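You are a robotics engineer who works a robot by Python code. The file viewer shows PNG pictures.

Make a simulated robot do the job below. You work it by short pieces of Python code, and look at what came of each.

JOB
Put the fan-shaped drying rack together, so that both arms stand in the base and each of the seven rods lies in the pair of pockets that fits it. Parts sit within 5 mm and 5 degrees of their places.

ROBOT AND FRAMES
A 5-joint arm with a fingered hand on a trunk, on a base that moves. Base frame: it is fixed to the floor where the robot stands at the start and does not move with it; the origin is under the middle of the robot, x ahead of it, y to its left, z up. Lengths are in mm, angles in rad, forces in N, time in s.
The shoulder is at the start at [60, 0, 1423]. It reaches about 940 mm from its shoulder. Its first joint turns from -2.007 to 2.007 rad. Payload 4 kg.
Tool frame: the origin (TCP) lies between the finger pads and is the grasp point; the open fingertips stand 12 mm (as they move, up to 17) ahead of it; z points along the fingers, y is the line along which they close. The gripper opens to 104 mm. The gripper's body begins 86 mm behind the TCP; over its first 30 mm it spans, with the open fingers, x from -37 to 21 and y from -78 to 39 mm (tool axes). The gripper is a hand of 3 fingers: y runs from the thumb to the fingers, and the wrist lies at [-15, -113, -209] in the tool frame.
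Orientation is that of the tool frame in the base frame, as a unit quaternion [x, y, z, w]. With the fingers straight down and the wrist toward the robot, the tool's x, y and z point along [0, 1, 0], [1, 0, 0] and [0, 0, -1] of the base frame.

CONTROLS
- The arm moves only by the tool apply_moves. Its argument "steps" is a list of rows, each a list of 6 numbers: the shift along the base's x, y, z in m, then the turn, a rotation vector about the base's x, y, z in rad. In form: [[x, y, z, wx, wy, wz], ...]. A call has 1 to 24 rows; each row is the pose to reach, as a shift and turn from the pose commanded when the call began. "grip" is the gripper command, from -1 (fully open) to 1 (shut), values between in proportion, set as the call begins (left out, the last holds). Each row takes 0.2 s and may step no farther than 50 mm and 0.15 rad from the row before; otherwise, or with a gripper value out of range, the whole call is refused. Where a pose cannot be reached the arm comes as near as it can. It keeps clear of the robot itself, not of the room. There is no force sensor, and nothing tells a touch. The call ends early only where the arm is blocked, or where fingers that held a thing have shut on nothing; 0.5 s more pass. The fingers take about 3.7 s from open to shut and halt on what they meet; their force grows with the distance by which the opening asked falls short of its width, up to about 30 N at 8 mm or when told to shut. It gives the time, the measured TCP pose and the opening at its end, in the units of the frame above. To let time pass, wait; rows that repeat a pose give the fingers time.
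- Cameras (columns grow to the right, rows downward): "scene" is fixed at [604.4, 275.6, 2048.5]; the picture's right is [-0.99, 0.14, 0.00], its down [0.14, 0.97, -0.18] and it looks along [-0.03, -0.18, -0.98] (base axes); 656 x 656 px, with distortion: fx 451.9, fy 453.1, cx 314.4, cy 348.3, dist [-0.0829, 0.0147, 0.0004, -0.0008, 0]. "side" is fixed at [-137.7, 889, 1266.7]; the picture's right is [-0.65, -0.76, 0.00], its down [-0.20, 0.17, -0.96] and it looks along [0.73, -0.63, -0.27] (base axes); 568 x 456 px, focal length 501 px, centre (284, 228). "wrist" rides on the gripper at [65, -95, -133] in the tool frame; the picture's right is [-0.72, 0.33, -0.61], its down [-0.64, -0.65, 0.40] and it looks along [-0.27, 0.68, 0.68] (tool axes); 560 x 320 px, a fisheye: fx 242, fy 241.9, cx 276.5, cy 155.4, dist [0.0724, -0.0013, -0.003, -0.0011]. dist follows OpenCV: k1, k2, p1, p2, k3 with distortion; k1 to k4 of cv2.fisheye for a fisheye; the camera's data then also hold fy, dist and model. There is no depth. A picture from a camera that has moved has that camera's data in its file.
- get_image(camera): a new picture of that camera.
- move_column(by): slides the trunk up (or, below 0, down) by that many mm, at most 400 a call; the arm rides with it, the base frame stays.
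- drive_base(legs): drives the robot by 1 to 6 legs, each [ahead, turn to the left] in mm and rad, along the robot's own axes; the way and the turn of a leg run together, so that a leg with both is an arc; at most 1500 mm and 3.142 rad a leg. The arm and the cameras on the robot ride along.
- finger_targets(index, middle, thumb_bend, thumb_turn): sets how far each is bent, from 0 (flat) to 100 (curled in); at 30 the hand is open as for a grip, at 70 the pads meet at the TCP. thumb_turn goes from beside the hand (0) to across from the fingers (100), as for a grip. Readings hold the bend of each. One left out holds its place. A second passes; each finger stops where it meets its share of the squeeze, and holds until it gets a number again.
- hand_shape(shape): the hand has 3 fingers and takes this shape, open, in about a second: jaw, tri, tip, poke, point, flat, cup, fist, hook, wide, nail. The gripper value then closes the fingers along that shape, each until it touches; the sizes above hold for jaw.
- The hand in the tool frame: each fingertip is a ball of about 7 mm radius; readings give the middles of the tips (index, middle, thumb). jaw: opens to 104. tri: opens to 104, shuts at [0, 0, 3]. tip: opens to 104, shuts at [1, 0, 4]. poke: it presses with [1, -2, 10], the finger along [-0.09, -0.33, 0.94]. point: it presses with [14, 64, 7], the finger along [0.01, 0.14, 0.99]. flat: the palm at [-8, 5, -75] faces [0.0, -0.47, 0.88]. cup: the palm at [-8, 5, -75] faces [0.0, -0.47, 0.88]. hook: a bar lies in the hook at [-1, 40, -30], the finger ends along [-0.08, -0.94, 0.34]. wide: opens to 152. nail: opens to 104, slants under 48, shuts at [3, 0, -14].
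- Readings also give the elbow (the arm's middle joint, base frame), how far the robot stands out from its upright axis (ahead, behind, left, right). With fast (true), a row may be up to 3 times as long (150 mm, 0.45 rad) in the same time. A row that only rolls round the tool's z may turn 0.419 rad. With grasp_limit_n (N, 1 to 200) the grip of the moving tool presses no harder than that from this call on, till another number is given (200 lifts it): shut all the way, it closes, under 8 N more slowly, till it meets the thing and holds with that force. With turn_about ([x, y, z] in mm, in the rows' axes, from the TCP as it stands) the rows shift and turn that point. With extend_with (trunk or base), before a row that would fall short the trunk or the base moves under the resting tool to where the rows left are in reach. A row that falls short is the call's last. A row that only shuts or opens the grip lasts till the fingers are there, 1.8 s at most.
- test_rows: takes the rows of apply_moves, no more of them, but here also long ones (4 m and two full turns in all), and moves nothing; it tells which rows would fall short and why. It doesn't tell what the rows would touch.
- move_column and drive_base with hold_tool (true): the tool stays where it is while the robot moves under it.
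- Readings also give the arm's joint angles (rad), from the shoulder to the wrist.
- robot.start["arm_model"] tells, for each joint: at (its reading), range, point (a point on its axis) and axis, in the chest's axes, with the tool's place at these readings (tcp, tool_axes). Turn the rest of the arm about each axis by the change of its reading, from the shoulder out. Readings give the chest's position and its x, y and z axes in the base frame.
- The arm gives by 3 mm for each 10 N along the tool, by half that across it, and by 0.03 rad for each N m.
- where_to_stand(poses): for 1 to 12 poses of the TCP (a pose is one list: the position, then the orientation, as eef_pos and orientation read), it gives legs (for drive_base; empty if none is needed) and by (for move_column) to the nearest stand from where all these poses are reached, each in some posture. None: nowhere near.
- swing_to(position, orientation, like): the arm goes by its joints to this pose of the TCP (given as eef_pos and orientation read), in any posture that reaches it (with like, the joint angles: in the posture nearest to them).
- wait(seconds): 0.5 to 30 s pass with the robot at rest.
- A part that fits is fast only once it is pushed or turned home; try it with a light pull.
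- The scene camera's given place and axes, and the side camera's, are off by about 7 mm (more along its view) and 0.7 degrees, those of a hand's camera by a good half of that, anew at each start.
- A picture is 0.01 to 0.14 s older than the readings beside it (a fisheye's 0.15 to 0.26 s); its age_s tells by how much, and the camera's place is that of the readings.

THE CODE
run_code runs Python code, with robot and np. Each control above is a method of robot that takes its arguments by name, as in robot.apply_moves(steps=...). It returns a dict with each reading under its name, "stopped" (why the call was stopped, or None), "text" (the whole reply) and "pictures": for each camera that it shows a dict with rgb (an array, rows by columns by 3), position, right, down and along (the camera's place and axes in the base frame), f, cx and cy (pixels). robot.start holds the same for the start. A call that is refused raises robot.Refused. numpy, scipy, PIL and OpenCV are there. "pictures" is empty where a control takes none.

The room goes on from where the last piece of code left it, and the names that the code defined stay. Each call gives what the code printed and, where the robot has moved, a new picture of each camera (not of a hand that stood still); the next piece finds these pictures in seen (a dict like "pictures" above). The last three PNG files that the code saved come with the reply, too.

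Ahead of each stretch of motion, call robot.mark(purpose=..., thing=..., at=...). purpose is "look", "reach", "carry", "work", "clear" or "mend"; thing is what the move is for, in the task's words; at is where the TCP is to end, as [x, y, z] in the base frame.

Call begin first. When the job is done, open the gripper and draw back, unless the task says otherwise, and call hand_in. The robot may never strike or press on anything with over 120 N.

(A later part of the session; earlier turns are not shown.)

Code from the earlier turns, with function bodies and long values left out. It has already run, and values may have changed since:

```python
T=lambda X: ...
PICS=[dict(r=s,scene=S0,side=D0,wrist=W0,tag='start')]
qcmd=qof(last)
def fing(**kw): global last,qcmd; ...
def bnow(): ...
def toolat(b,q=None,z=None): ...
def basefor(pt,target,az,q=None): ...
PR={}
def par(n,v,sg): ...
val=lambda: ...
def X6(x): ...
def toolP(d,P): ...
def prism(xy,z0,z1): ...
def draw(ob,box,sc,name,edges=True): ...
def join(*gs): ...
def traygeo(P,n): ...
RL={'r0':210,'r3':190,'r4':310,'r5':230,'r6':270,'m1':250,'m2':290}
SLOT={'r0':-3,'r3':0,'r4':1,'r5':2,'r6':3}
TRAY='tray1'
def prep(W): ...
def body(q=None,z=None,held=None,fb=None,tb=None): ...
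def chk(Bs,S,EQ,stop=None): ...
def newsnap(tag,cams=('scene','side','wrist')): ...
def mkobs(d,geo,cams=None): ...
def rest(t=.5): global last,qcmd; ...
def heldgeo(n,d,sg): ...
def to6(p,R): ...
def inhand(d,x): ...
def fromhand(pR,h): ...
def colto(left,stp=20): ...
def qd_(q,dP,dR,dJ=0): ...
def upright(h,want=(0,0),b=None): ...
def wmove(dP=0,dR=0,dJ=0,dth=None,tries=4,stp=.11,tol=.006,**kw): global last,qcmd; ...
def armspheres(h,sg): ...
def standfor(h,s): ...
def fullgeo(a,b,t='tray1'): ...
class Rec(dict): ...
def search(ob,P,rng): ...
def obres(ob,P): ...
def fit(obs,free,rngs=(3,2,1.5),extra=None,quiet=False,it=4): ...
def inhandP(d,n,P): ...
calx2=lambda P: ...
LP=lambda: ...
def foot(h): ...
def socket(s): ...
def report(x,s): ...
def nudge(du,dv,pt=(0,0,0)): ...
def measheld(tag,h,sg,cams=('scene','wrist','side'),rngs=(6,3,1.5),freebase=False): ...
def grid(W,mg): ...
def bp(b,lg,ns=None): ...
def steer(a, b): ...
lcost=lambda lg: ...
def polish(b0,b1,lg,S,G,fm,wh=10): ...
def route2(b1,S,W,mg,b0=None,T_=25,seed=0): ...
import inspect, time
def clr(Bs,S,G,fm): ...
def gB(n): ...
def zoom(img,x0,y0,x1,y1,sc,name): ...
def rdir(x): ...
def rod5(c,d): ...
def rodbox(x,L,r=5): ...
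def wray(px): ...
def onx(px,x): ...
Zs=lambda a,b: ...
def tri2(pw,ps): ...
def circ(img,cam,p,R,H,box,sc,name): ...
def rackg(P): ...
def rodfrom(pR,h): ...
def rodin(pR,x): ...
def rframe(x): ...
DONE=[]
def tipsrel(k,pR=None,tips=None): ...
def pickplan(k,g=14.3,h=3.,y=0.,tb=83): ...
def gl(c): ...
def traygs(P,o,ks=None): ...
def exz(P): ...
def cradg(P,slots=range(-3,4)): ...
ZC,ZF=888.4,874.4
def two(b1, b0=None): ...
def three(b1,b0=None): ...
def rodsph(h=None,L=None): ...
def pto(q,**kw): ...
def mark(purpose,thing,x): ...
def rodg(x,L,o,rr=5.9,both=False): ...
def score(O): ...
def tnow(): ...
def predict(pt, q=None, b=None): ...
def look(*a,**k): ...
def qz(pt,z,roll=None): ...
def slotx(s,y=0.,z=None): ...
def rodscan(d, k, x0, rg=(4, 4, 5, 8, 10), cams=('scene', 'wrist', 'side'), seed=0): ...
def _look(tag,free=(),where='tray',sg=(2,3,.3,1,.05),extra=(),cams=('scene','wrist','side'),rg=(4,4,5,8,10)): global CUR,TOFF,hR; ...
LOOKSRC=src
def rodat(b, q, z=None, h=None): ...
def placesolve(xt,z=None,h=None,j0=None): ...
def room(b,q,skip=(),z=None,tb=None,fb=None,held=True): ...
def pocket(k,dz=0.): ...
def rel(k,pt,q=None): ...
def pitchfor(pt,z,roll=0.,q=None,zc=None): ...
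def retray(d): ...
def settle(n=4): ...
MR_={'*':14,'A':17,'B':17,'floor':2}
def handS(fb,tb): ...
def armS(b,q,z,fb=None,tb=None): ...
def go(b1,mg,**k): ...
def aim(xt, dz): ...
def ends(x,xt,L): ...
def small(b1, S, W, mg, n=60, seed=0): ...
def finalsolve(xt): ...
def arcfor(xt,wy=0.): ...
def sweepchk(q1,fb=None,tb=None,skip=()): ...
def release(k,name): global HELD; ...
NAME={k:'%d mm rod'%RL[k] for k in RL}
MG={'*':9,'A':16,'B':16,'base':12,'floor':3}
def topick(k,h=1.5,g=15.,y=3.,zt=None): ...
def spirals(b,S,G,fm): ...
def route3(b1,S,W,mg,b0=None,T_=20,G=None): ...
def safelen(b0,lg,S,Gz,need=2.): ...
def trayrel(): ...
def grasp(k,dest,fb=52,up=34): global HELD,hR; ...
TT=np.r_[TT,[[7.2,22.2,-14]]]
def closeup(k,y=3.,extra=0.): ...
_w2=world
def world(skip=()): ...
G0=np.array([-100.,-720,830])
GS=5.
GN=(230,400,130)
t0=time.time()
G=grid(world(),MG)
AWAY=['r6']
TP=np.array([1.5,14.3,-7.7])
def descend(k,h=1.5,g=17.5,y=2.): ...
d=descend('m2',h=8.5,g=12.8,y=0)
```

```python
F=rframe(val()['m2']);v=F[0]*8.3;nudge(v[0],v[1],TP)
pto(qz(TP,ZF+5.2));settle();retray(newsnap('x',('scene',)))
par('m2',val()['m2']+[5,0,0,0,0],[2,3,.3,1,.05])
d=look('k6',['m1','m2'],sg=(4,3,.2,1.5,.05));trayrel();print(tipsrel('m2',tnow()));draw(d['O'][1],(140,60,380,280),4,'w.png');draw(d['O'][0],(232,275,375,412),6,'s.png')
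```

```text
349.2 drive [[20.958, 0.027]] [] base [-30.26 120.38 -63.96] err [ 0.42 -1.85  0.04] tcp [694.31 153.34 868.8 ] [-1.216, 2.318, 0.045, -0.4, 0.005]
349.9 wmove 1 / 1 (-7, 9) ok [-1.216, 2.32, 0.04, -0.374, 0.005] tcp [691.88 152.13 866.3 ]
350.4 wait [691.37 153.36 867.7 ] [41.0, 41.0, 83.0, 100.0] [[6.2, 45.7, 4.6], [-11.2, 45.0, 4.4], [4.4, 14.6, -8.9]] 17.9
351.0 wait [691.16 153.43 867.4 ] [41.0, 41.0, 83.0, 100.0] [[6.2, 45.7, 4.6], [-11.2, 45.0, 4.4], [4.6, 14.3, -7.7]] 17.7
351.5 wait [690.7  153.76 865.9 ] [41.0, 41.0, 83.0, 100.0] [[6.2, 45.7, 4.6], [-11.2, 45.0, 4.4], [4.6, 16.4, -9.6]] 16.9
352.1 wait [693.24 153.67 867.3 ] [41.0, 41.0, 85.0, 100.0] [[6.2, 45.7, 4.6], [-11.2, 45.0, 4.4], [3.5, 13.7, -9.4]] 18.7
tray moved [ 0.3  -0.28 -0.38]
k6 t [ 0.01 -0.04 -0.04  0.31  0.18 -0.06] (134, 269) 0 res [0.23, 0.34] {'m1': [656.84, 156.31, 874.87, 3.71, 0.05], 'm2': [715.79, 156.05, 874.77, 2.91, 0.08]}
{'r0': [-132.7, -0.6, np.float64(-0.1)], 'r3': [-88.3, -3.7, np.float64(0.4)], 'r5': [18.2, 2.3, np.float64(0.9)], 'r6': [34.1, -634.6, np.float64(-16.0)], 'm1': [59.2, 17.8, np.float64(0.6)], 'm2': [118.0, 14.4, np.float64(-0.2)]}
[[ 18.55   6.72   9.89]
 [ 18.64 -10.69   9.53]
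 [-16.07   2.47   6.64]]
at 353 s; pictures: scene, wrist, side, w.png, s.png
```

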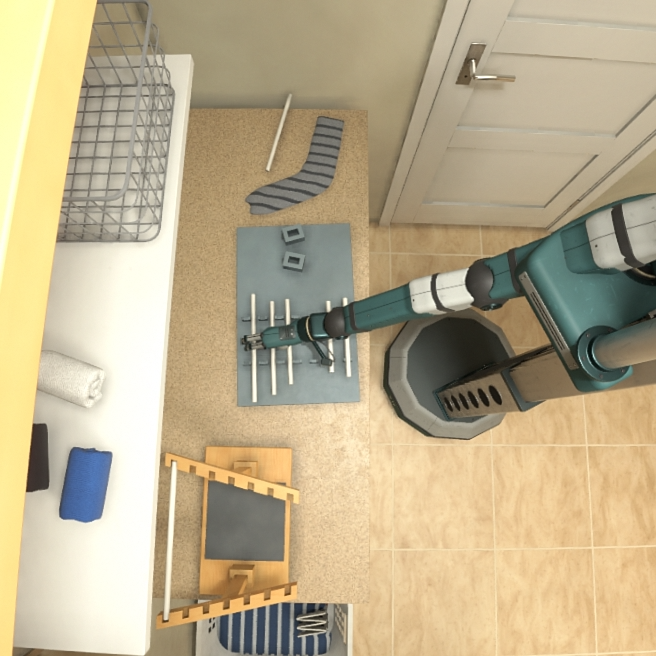

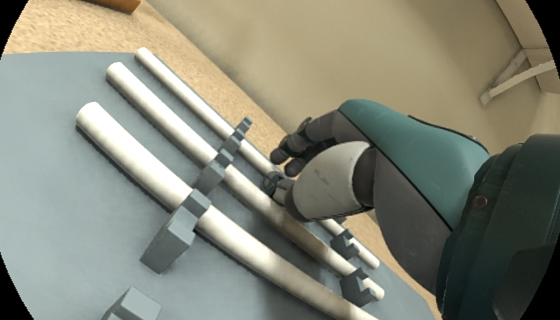

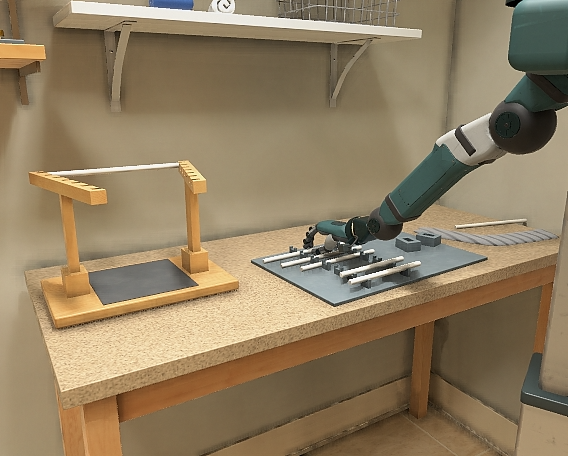

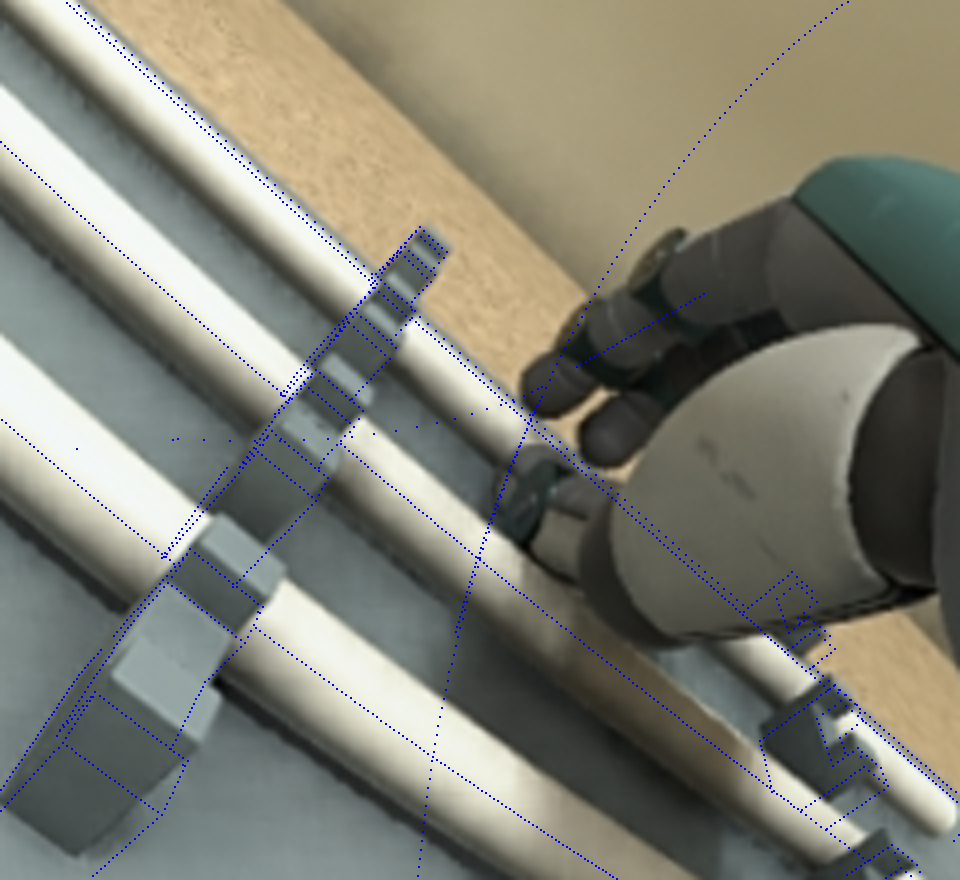

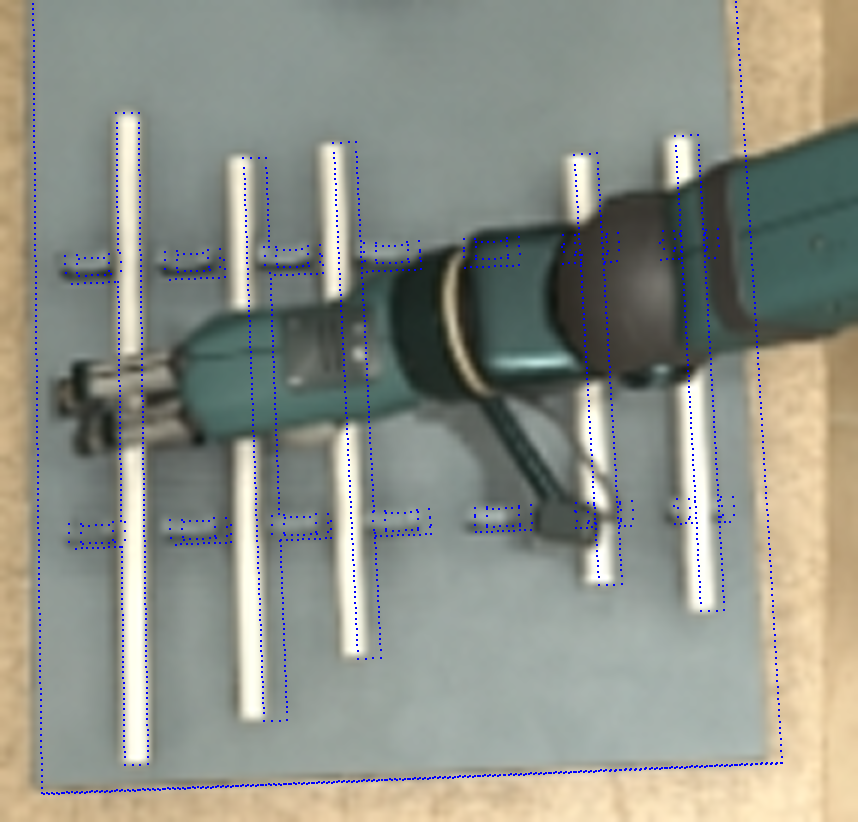

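```python
fing(index=52,middle=51);HELD='m2';hR=(np.array([2,21.,3.5]),np.array([1.,0,0]))
mark('carry',NAME['m2'],pocket(2));pto(pitchfor(hR[0],ZF+9,qcmd[4]),stp=.07);settle()
def retray(d,starts=((0,0),)):
    P0=val();ks=[k for k in RL if k!=HELD and k not in DONE+AWAY];t0_=X6(P0[TRAY]);hs={k:rodin(t0_,P0[k]) for k in ks};bs=[]
    def g(P,o):
        a=join(traygeo(P,TRAY),cradg(P),*[rodg(rodfrom(X6(P[TRAY]),hs[k]),RL[k],o) for k in ks]);return (a[0],a[1]+[rodbox(rodfrom(toolP(d,P),hR),RL[HELD]+6,9)]) if HELD else a
    O=mkobs(d,g,('scene',))
    for du in (0,4,-4,8):
        par(TRAY,P0[TRAY]+[du,0,0,0,0,0],[5,5,.01,.001,.001,1]);fit(O,[TRAY],(2,1.2),quiet=True);bs.append((score(O)[0],val()[TRAY].tolist(),len(O[0]['m'][0])))
        if bs[-1][0]>.8*bs[-1][2]: break
    PR[TRAY][0]=np.array(max(bs)[1]);P=val();print('tray moved',(P[TRAY]-P0[TRAY])[[0,1,5]],max(bs)[::2],'from start',(P[TRAY]-P['tray0'])[[0,1,5]])
    for k in ks: par(k,rodfrom(X6(P[TRAY]),hs[k]),[2,3,.3,1,.05])
x=slotx(1.5,17);x[:3]+=rframe(x)[0]*-4.2;par('m1',x,[2,3,.3,1,.05])
retray(newsnap('x',('scene',)))
d=look('k7',['m1','r5'],sg=(4,3,.2,1.5,.05));trayrel();print(tipsrel('m2',tnow()));draw(d['O'][1],(140,60,380,280),4,'w.png');draw(d['O'][0],(232,275,375,412),6,'s.png')
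```

```text
353.9 fing {'index': 52, 'middle': 51} None [53.0, 53.0, 78.0, 100.0] [[5.0, 30.1, 4.0], [-10.6, 30.2, 2.9], [4.3, 11.5, -3.9]] 4.2
355.4 wmove 1 / 1 (-3, 10) ok [-1.218, 2.32, 0.042, -0.407, 0.007] tcp [694.69 154.11 871.8 ]
356.0 wait [694.91 154.65 872.  ] [52.0, 51.0, 83.0, 100.0] [[6.0, 30.8, 5.3], [-10.5, 31.3, 4.1], [6.5, 8.0, -5.7]] 9.2
356.5 wait [695.1  154.69 872.2 ] [52.0, 51.0, 83.0, 100.0] [[5.8, 30.7, 4.3], [-10.5, 31.3, 4.1], [6.5, 8.0, -5.7]] 10.3
357.0 wait [695.09 154.78 872.2 ] [52.0, 51.0, 83.0, 100.0] [[5.8, 30.7, 4.3], [-10.5, 31.3, 4.1], [6.5, 8.0, -5.7]] 10.3
tray moved [ 5.58  0.31 -0.27] (233, 301) from start [22.69 -6.62  3.16]
k7 t [ 1.27 -0.24  0.81 -0.01 -0.26 -0.09] (287, 464) 66 res [0.23, 0.17] {'m1': [666.34, 156.13, 874.79, 2.93, 0.01], 'r5': [623.52, 139.43, 874.95, 3.83, 0.02], 'm2': [713.19, 155.17, 875.17, 4.77, -0.04]}
 in hand [-1.09 15.6   6.38] [0.55 0.66] [[5.8, 30.7, 4.3], [-10.5, 31.3, 4.1], [6.5, 8.0, -5.7]]
{'r0': [-132.7, -0.6, np.float64(-0.1)], 'r3': [-88.3, -3.7, np.float64(0.4)], 'r5': [19.4, 2.9, np.float64(1.0)], 'r6': [31.5, -634.4, np.float64(-15.8)], 'm1': [63.0, 17.4, np.float64(0.1)]}
[[ 11.73   7.01   9.65]
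 [ 12.37  -9.28  10.05]
 [-12.87   7.38   6.41]]
at 357 s; pictures: scene, wrist, side, w.png, s.png
```

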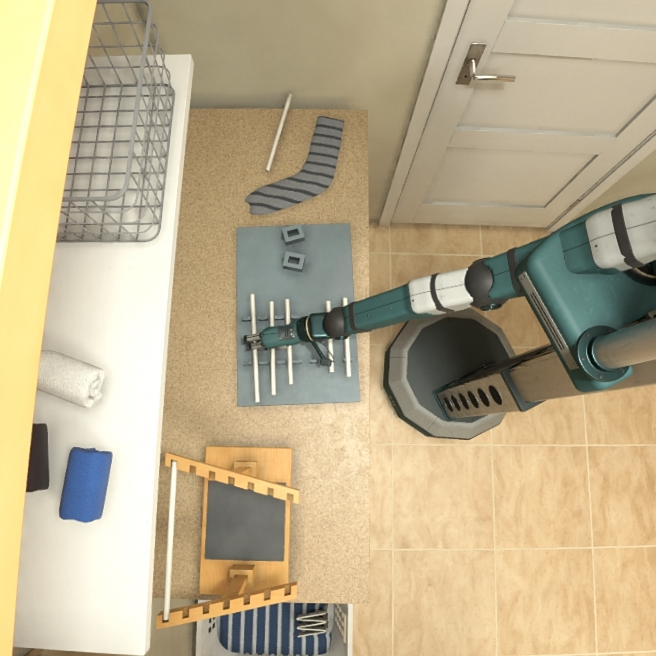

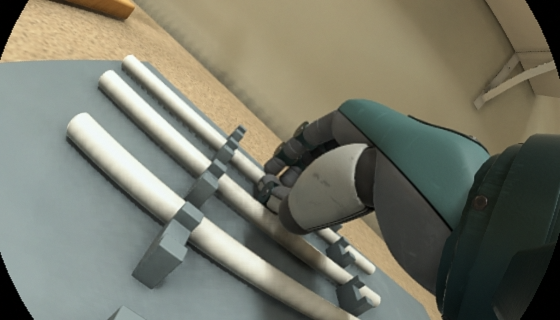

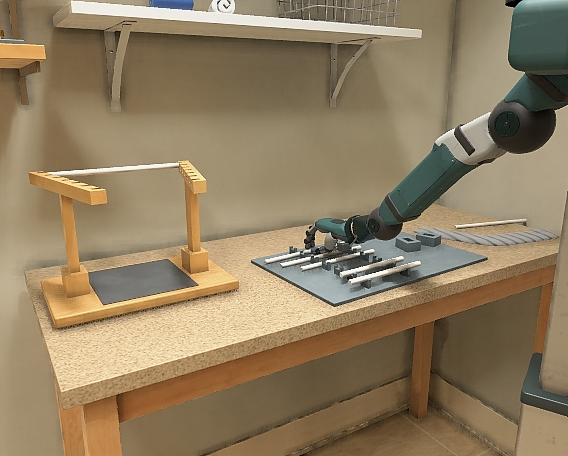

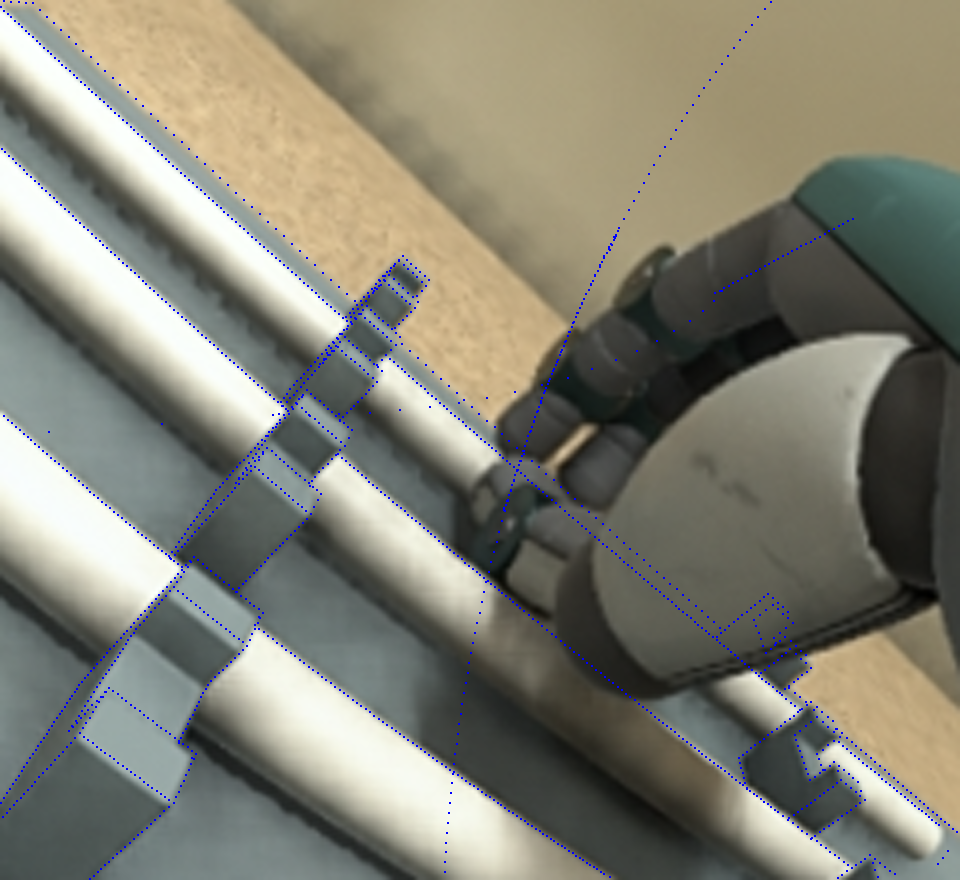

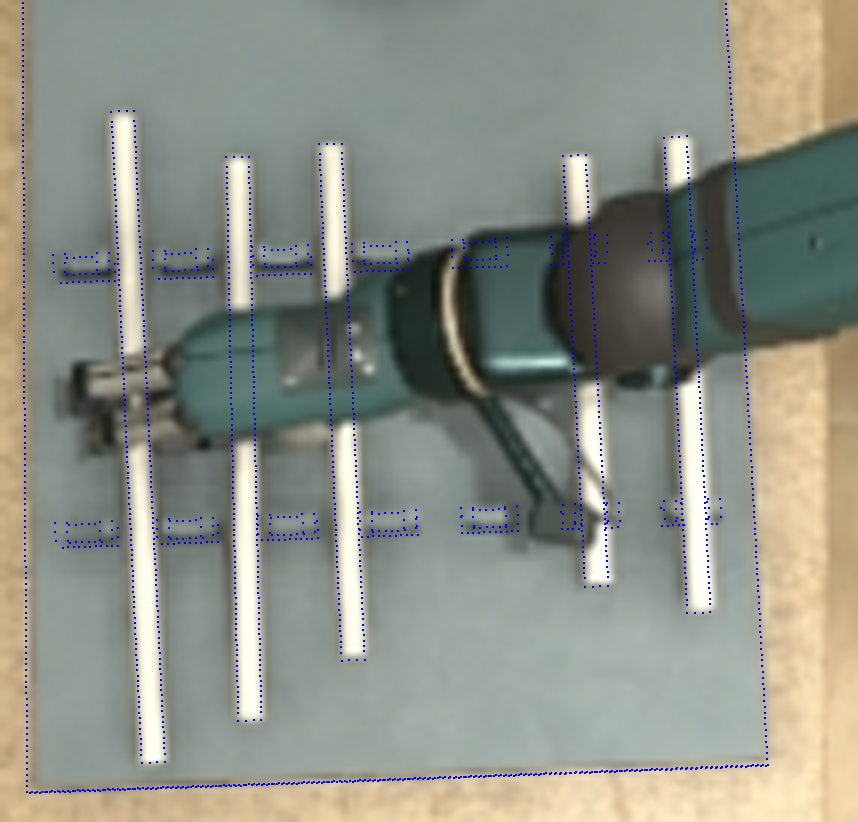

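```python
HELD=None;x=val()['m2'].copy();x[2]=ZF;x[4]=0;par('m2',x,[2,3,.3,1,.05]);ZF=874.6
mark('mend',NAME['r5'],val()['r5'])
pto(pitchfor(TP,ZC+30));fing(index=41,middle=41,thumb_bend=82);settle()
TP=np.array(last['fingertips'][2]);print(TP)
```

```text
358.0 wmove 2 / 2 (-3, 9) ok [-1.218, 2.316, 0.052, -0.569, 0.0] tcp [710.36 156.18 904.4 ]
358.8 fing {'index': 41, 'middle': 41, 'thumb_bend': 82} None [41.0, 41.0, 84.0, 100.0] [[6.7, 45.7, 3.4], [-10.5, 45.3, 4.0], [6.1, 13.9, -6.8]] 17.6
359.3 wait [710.08 156.04 904.3 ] [41.0, 41.0, 84.0, 100.0] [[6.7, 45.7, 3.4], [-10.5, 45.3, 4.0], [6.1, 13.9, -6.8]] 17.6
[ 6.1 13.9 -6.8]
at 359 s; pictures: scene, wrist, side
```

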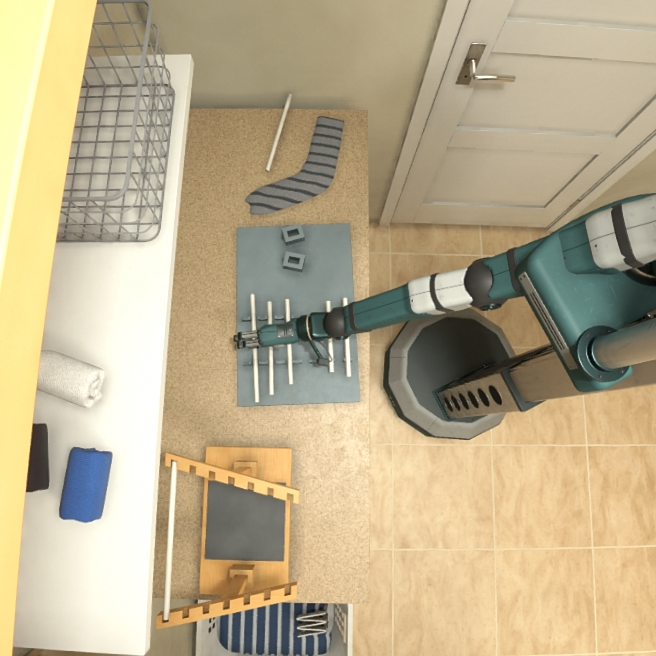

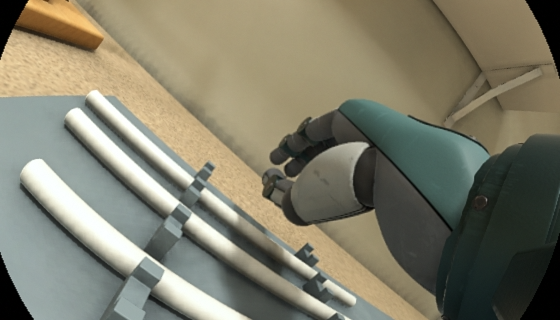

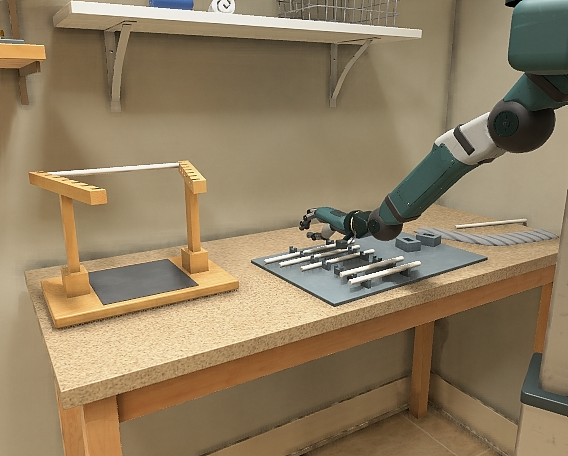

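```python
TT[6]=TP
def topick(k,h=1.5,g=17.5,y=3.,purpose='reach',az=None):
    mark(purpose,NAME[k],val()[k])
    qp,t,tg=pickplan(k,g=g,h=h,y=y);go(basefor(t,tg,val()[k][3]-.6 if az is None else az,qp),MG,T_=25)
    e=rel(k,TP,pitchfor(TP,val()[k][2]+h));print('thumb lands',e,'azimuth',bnow()[2]-np.degrees(qcmd[0])-val()[k][3]);return e
e=topick('r5',h=6.5,g=15,purpose='mend')
d=descend('r5',h=6.5,g=15)
```

```text
route 888 [[-36.95, 0.54], [-235.39, -0.29], [200.54, -0.3]] 0
 path {'crad': 19.4, 'base': 12.0}
379.1 drive [[-36.954, 0.54], [-235.386, -0.285], [200.538, -0.3]] [] base [-125.24  135.25  -66.69] err [-0.83 -0.05 -0.13] tcp [615.42 132.04 904.1 ] [-1.218, 2.32, 0.045, -0.564, 0.0]
thumb lands [-15.92   1.66   6.8 ] azimuth -0.728006858917563
ar594 t [ 1.21  2.27  1.11 -0.08 -0.01 -0.09] (300, 457) 0 res [0.24, 0.15] {'r5': [623.0, 138.36, 875.19, 3.8, 0.03], 'm1': [671.3, 155.79, 875.02, 2.9, 0.01], 'm2': [713.6, 155.72, 874.86, 4.56, 0.01]}
thumb lands [-15.32   3.24   6.5 ]
{'tray': 4.2, 'r5': 2.8}
380.0 wmove 3 / 3 (-8, 10) ok [-1.218, 2.32, 0.045, -0.401, 0.0] tcp [599.51 133.88 869.4 ]
380.5 wait [597.33 133.62 868.  ] [41.0, 41.0, 84.0, 100.0] [[6.7, 45.7, 3.4], [-10.5, 45.3, 4.0], [6.1, 13.9, -6.8]] 17.6
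381.0 wait [597.44 133.54 868.1 ] [41.0, 41.0, 84.0, 100.0] [[6.7, 45.7, 3.4], [-10.5, 45.3, 4.0], [6.1, 13.9, -6.8]] 17.6
br595 t [0.98 1.01 1.29 0.09 0.03 0.06] (457, 571) 0 res [0.24, 0.18] {}
[[ 16.61   4.01  14.42]
 [ 16.39 -13.18  13.68]
 [-15.97   3.75   7.03]] [-15.97   3.75   7.03]
at 381 s; pictures: scene, wrist, side, w.png
```

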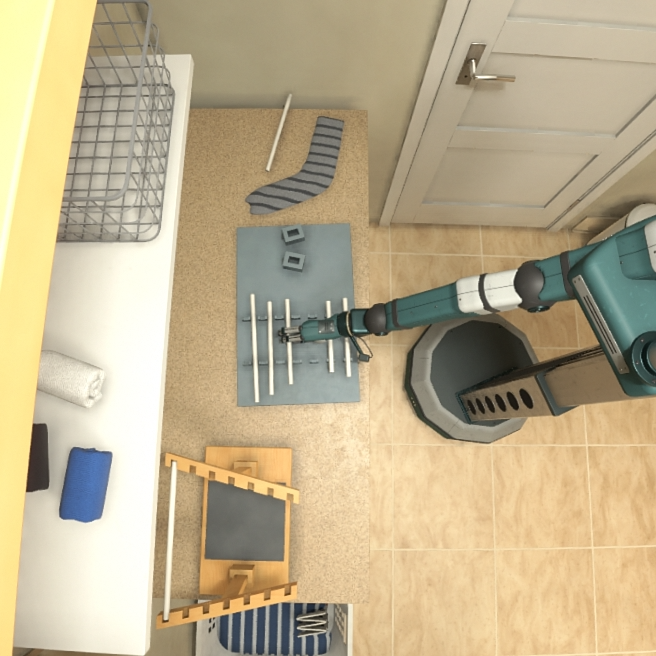

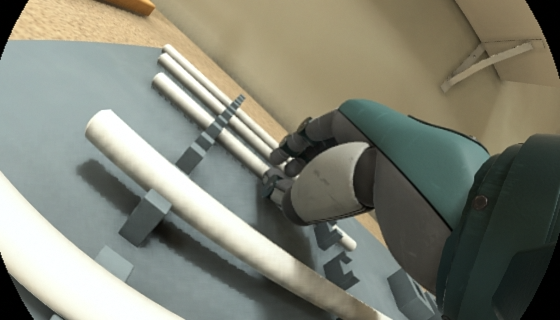

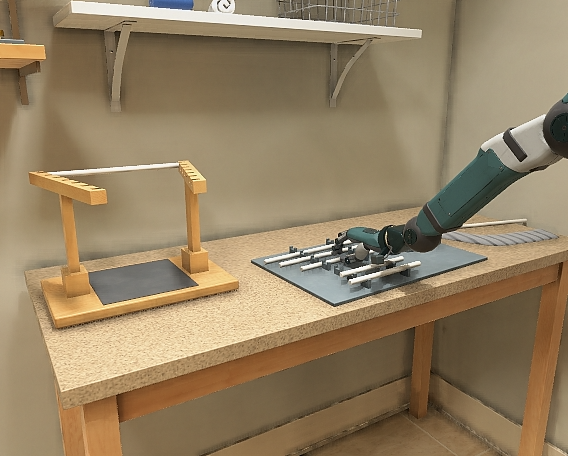

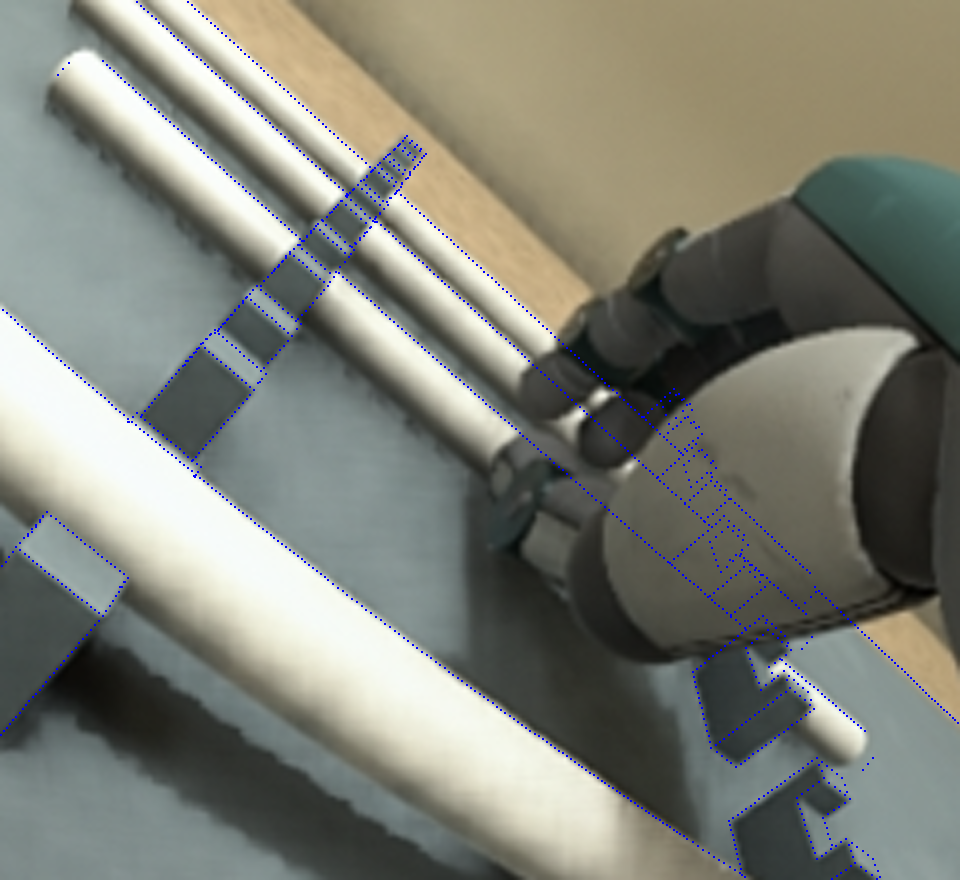

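```python
def floorgrip(k,dest,h=2.5,mid=50.5,purpose='carry'):
    global HELD,hR
    x=val()[k];pto(qz(TP,x[2]+h));closeup(k,extra=-.3)
    fing(index=52,middle=mid);HELD=k;hR=rodin(toolat(bnow()),x-[2,0,.8,0,0])
    mark(purpose,NAME[k],dest);pto(pitchfor(hR[0],x[2]+7,qcmd[4]));settle()
    d=look('f'+k+str(len(PICS)),rg=(3,3,6,5,5));print('lifted',val()[k][2]-x[2],tipsrel(k,tnow()));draw(d['O'][1],(140,60,380,280),4,'w.png');return d
PARK=np.array([530,450,868.6,0,0])
d=floorgrip('r5',PARK,purpose='mend')
```

```text
381.7 wmove 1 / 1 (-8, 10) ok [-1.218, 2.321, 0.04, -0.372, 0.002] tcp [594.7  133.59 863.5 ]
382.6 drive [[12.936, 0.016]] [] base [-121.26  124.66  -65.79] err [-0.82  1.11 -0.03] tcp [600.29 134.11 865.7 ] [-1.218, 2.321, 0.037, -0.368, 0.0]
thumb at [-13.43   3.79   3.3 ] [5.1, 14.1, -7.6]
383.8 fing {'index': 52, 'middle': 50.5} None [52.0, 51.0, 81.0, 100.0] [[6.7, 31.3, 4.0], [-10.5, 31.6, 3.9], [4.9, 11.8, -7.1]] 6.3
384.7 wmove 1 / 1 (-9, 8) ok [-1.218, 2.314, 0.051, -0.408, 0.0] tcp [605.   131.34 871.3 ]
385.2 wait [605.28 131.48 871.1 ] [53.0, 51.0, 81.0, 100.0] [[5.3, 30.5, 4.0], [-10.5, 31.6, 3.9], [4.6, 12.3, -5.8]] 5.9
fr596 t [0.75 0.83 0.88 0.03 0.08 0.02] (411, 547) 70 res [0.21, 0.2] {'r5': [624.16, 137.94, 879.66, 5.16, -1.72]}
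 in hand [ 3.84 19.75  2.81] [-1.86  0.95] [[5.3, 30.5, 4.0], [-10.5, 31.6, 3.9], [4.6, 12.3, -5.8]]
lifted 4.467616975908186 [[  9.88   1.13   4.52]
 [ 10.46 -14.7    4.68]
 [-10.79   0.86   3.61]]
at 385 s; pictures: scene, wrist, side, w.png
```

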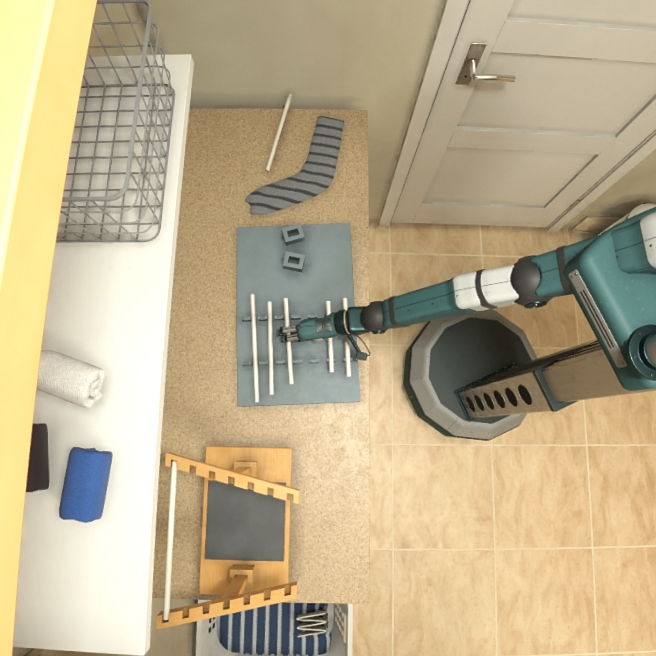

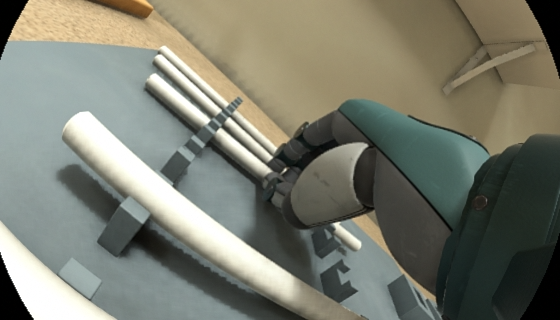

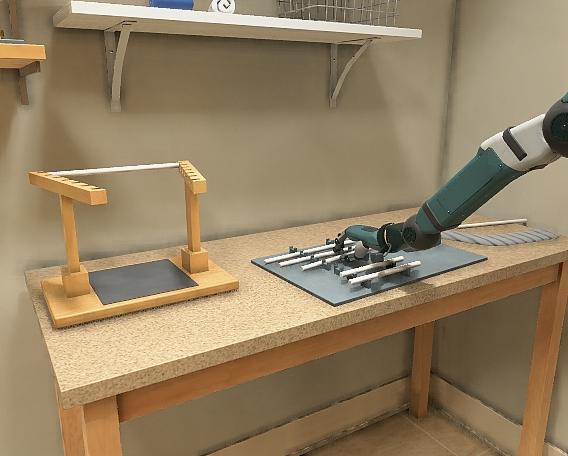

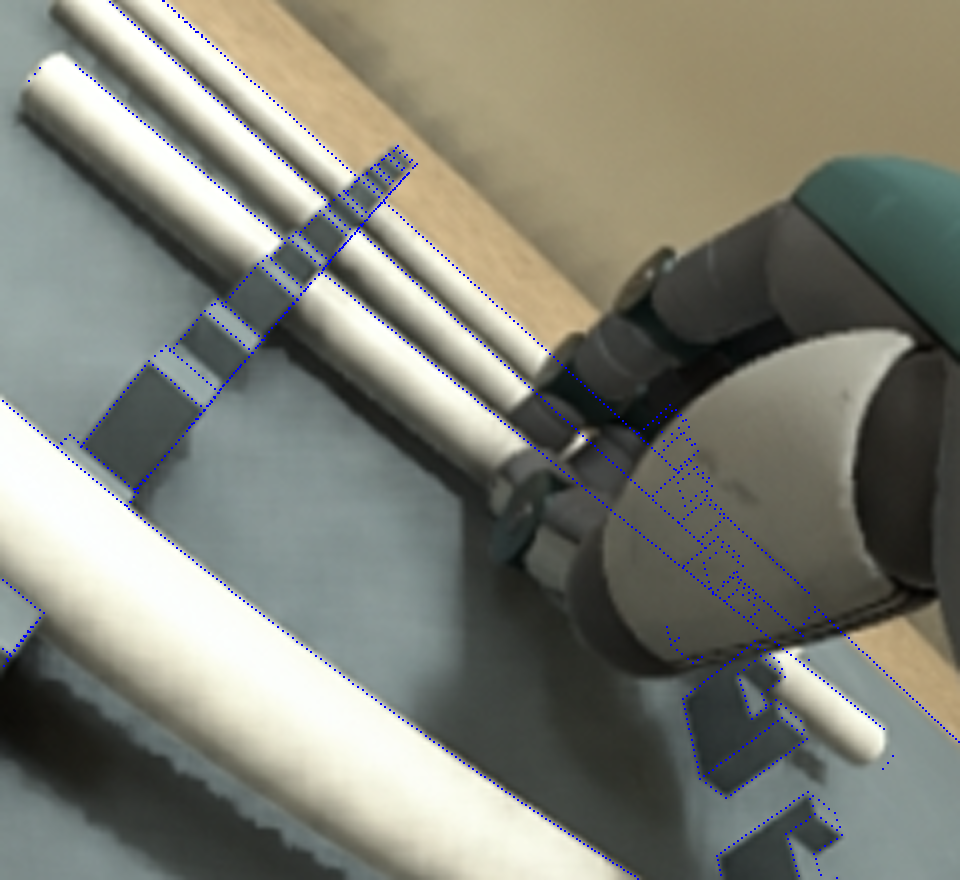

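```python
pto(pitchfor(hR[0],ZC+32,qcmd[4]+.035),stp=.06);settle();retray(newsnap('x',('scene',)))
d=look('k8');print(tipsrel('r5',tnow()))
assert last['width']>4.5
def rodfor(b,q): return rodat(b,q)
lg=[[-330,-.03]];b_=bp(bnow(),lg)[-1];PARK=rodat(b_,aim(PARK,1)[0]);print(b_,PARK,chk(bp(bnow(),lg),body(held=rodsph()),prep(world())),room(b_,aim(PARK,0)[0]))
```

```text
386.3 wmove 4 / 4 (-2, 8) ok [-1.218, 2.32, 0.04, -0.583, 0.033] tcp [623.99 134.16 910.9 ]
386.8 wait [623.9  134.14 910.8 ] [53.0, 51.0, 81.0, 100.0] [[5.3, 30.5, 4.0], [-11.8, 31.4, 3.7], [4.6, 12.3, -5.8]] 5.9
tray moved [-0.34 -0.06  0.02] (310, 355) from start [22.36 -6.67  3.18]
k8 t [ 1.15  0.94  0.41 -0.04 -0.04 -0.04] (406, 540) 76 res [0.2, 0.17] {'r5': [641.23, 140.15, 921.41, 4.21, -0.15]}
 in hand [ 4.43 19.98  3.21] [-1.8   1.06] [[5.3, 30.5, 4.0], [-11.8, 31.4, 3.7], [4.6, 12.3, -5.8]]
[[  8.45   0.55   6.36]
 [  8.73 -16.57   6.58]
 [-11.7    0.24   1.73]]
[-251.29  426.04  -67.53] [488.76 419.49 869.6    2.47   0.  ] {'table': 45.5, 'tray': 41.2, 'crad': 22.5, 'base': 54.3, 'r0': 37.6, 'r3': 24.4, 'm1': 39.8} {'table': -2.1, 'tray': 1.4}
at 387 s; pictures: scene, wrist, side
```

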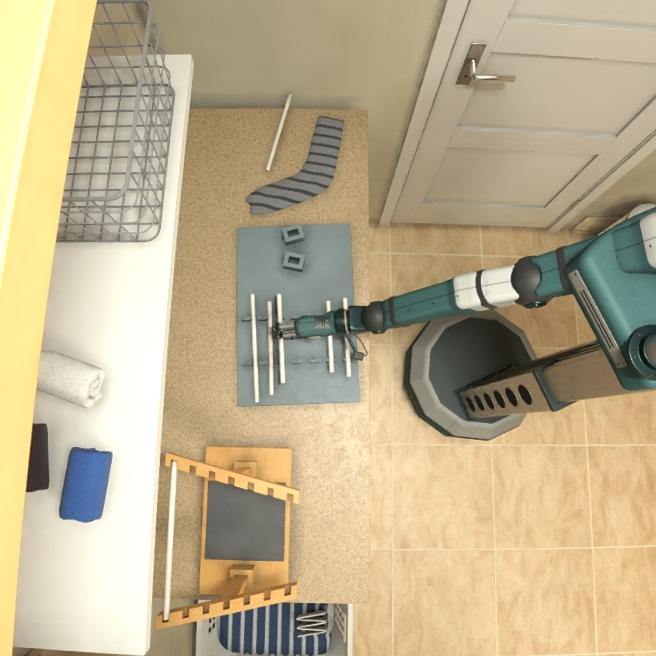

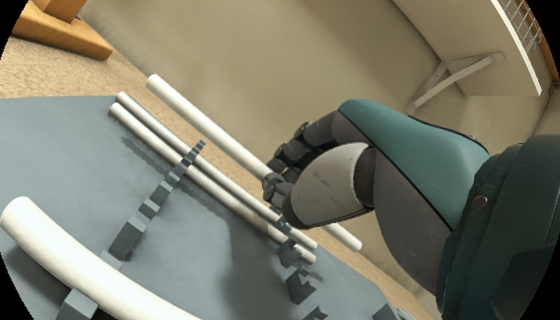

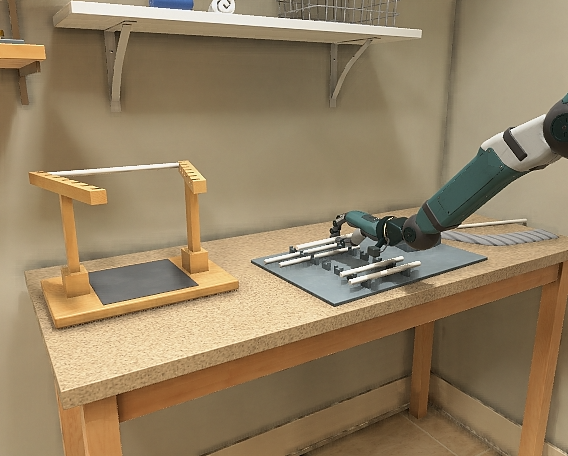

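```python
PARK=np.array([535,455,869.3,-3,0.]);b1,q1=placesolve(PARK+[0,0,1.5,0,0]);go(b1,MG)
assert last['width']>4.5
q,e=aim(PARK,1.5);print(e,sweepchk(q))
pto(q,stp=.06);rest(.5);x=rodat(bnow(),qcmd);print(x)
mark('clear',NAME['r5'],T(last['eef_pos'])+[0,0,45])
fing(index=41,middle=41);HELD=None;AWAY.append('r5')
pto(pitchfor(TP,ZC+30));settle()
def findrod(k,x0,rg=(12,6,.5,4,.05)):
    d=newsnap('z',('scene',));x,s=rodscan(d,k,np.array(x0,float),rg,('scene',));par(k,np.r_[x[:2],x0[2],x[3],0],[3,3,.1,1,.02])
    fit(mkobs(d,lambda P,o:rodg(P[k],RL[k],o),('scene',)),[k],(1.5,1.2),quiet=True);print(k,val()[k],round(s))
findrod('r5',np.r_[x[:2],869.3,x[3],0])
```

```text
route 593 [[-175.63, -0.38], [-243.23, 0.25]] 0
 path {'crad': 21.8, 'r0': 24.5, 'r3': 16.6}
397.5 drive [[-175.627, -0.38], [-243.228, 0.254]] [] base [-202.96  532.81  -72.96] err [-1.27  0.78  0.04] tcp [537.21 451.98 910.4 ] [-1.218, 2.323, 0.033, -0.579, 0.033]
[-1.19  1.33  1.5   0.04  0.  ] {'table': -0.9, 'tray': 35.4, 'base': 51.7}
398.7 wmove 4 / 4 (-6, 8) ok [-1.218, 2.32, 0.044, -0.36, 0.037] tcp [514.03 454.25 862.2 ]
399.2 wait [513.95 454.13 862.4 ] [53.0, 51.0, 81.0, 100.0] [[5.3, 30.5, 4.0], [-11.8, 31.4, 3.7], [4.6, 12.3, -5.8]] 5.9
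[534.25 456.66 869.14  -2.96   0.02]
400.1 fing {'index': 41, 'middle': 41} None [40.0, 41.0, 84.0, 100.0] [[6.1, 45.5, 4.4], [-11.2, 44.3, 3.8], [5.0, 15.4, -7.4]] 18.0
401.1 wmove 2 / 2 (-9, 8) ok [-1.218, 2.328, 0.024, -0.555, -0.002] tcp [536.01 453.1  906.5 ]
401.6 wait [536.19 453.23 906.3 ] [41.0, 41.0, 84.0, 100.0] [[5.9, 45.3, 3.3], [-11.2, 44.3, 3.8], [5.0, 14.1, -6.3]] 18.1
r5 [535.26 457.67 869.3   -3.39  -0.  ] 30
at 402 s; pictures: scene, wrist, side
```

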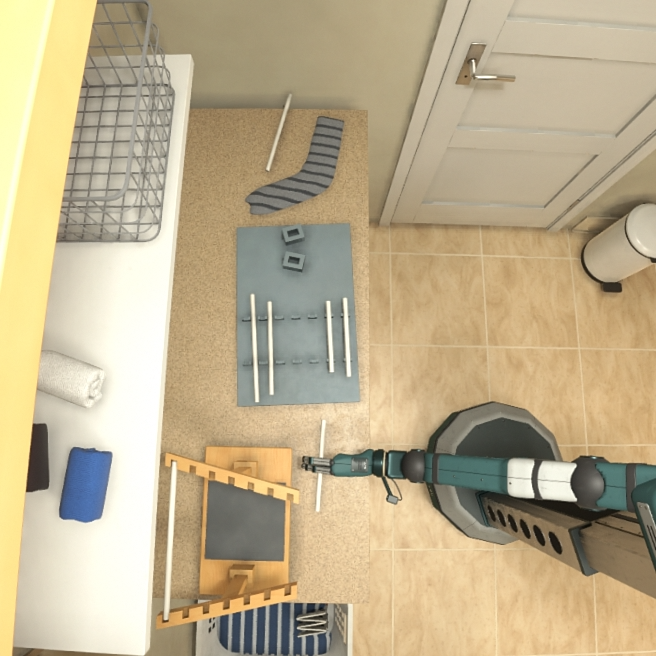

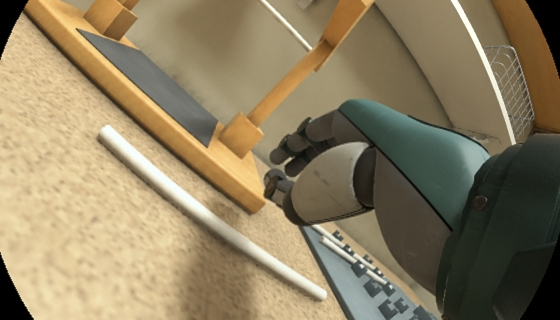

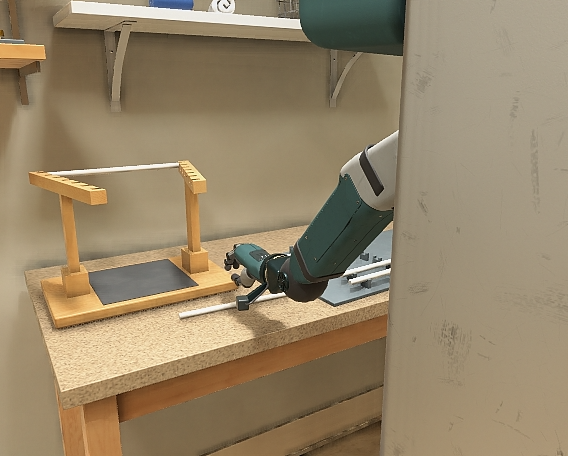

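```python
TP=np.array([5,14.3,-6.8]);TT[6]=TP
retray(newsnap('x',('scene',)))
e=topick('m1',h=6.5,g=15)
d=descend('m1',h=6.5,g=15);trayrel()
```

```text
tray moved [-0.42 -0.1   0.  ] (388, 429) from start [21.94 -6.77  3.18]
route 454 [[211.42, 0.01], [177.63, 0.09]] 0
 path {'crad': 21.1}
411.2 drive [[211.416, 0.01], [177.633, 0.086]] [] base [-77.2  166.67 -67.36] err [0.42 2.27 0.1 ] tcp [662.96 158.51 905.6 ] [-1.22, 2.32, 0.042, -0.565, -0.002]
thumb lands [-14.1    8.26   6.8 ] azimuth -0.3832283965711065
am1101 t [ 1.53 -1.18 -0.34  0.13  0.03 -0.19] (456, 539) 0 res [0.2, 0.13] {'m1': [671.26, 155.78, 875.03, 2.92, 0.01], 'm2': [713.52, 155.46, 875.02, 4.53, 0.02]}
thumb lands [-14.81   6.27   6.5 ]
{'tray': 5.4, 'm1': 1.9}
412.3 wmove 3 / 3 (-5, 9) ok [-1.22, 2.321, 0.04, -0.393, 0.003] tcp [645.95 156.52 868.3 ]
412.8 wait [645.49 156.85 869.9 ] [41.0, 41.0, 84.0, 100.0] [[5.9, 45.3, 3.3], [-11.2, 44.3, 3.8], [5.0, 14.1, -6.3]] 18.1
413.3 wait [645.59 156.87 869.9 ] [41.0, 41.0, 84.0, 100.0] [[5.9, 45.3, 3.3], [-11.2, 44.3, 3.8], [5.0, 14.1, -6.3]] 18.1
bm1102 t [ 0.67  0.08  0.72  0.03 -0.13 -0.08] (420, 524) 0 res [0.19, 0.16] {}
[[ 16.09   8.45  14.65]
 [ 15.32  -8.64  13.66]
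 [-15.7    7.88   7.19]] [-15.78   7.87   7.73]
{'r0': [-132.7, -0.6, np.float64(-0.1)], 'r3': [-88.3, -3.7, np.float64(0.4)], 'r5': [-51.9, 325.3, np.float64(-6.3)], 'r6': [32.0, -634.3, np.float64(-15.8)], 'm1': [68.6, 16.9, np.float64(0.0)], 'm2': [110.8, 14.5, np.float64(1.6)]}
at 413 s; pictures: scene, wrist, side, w.png
```

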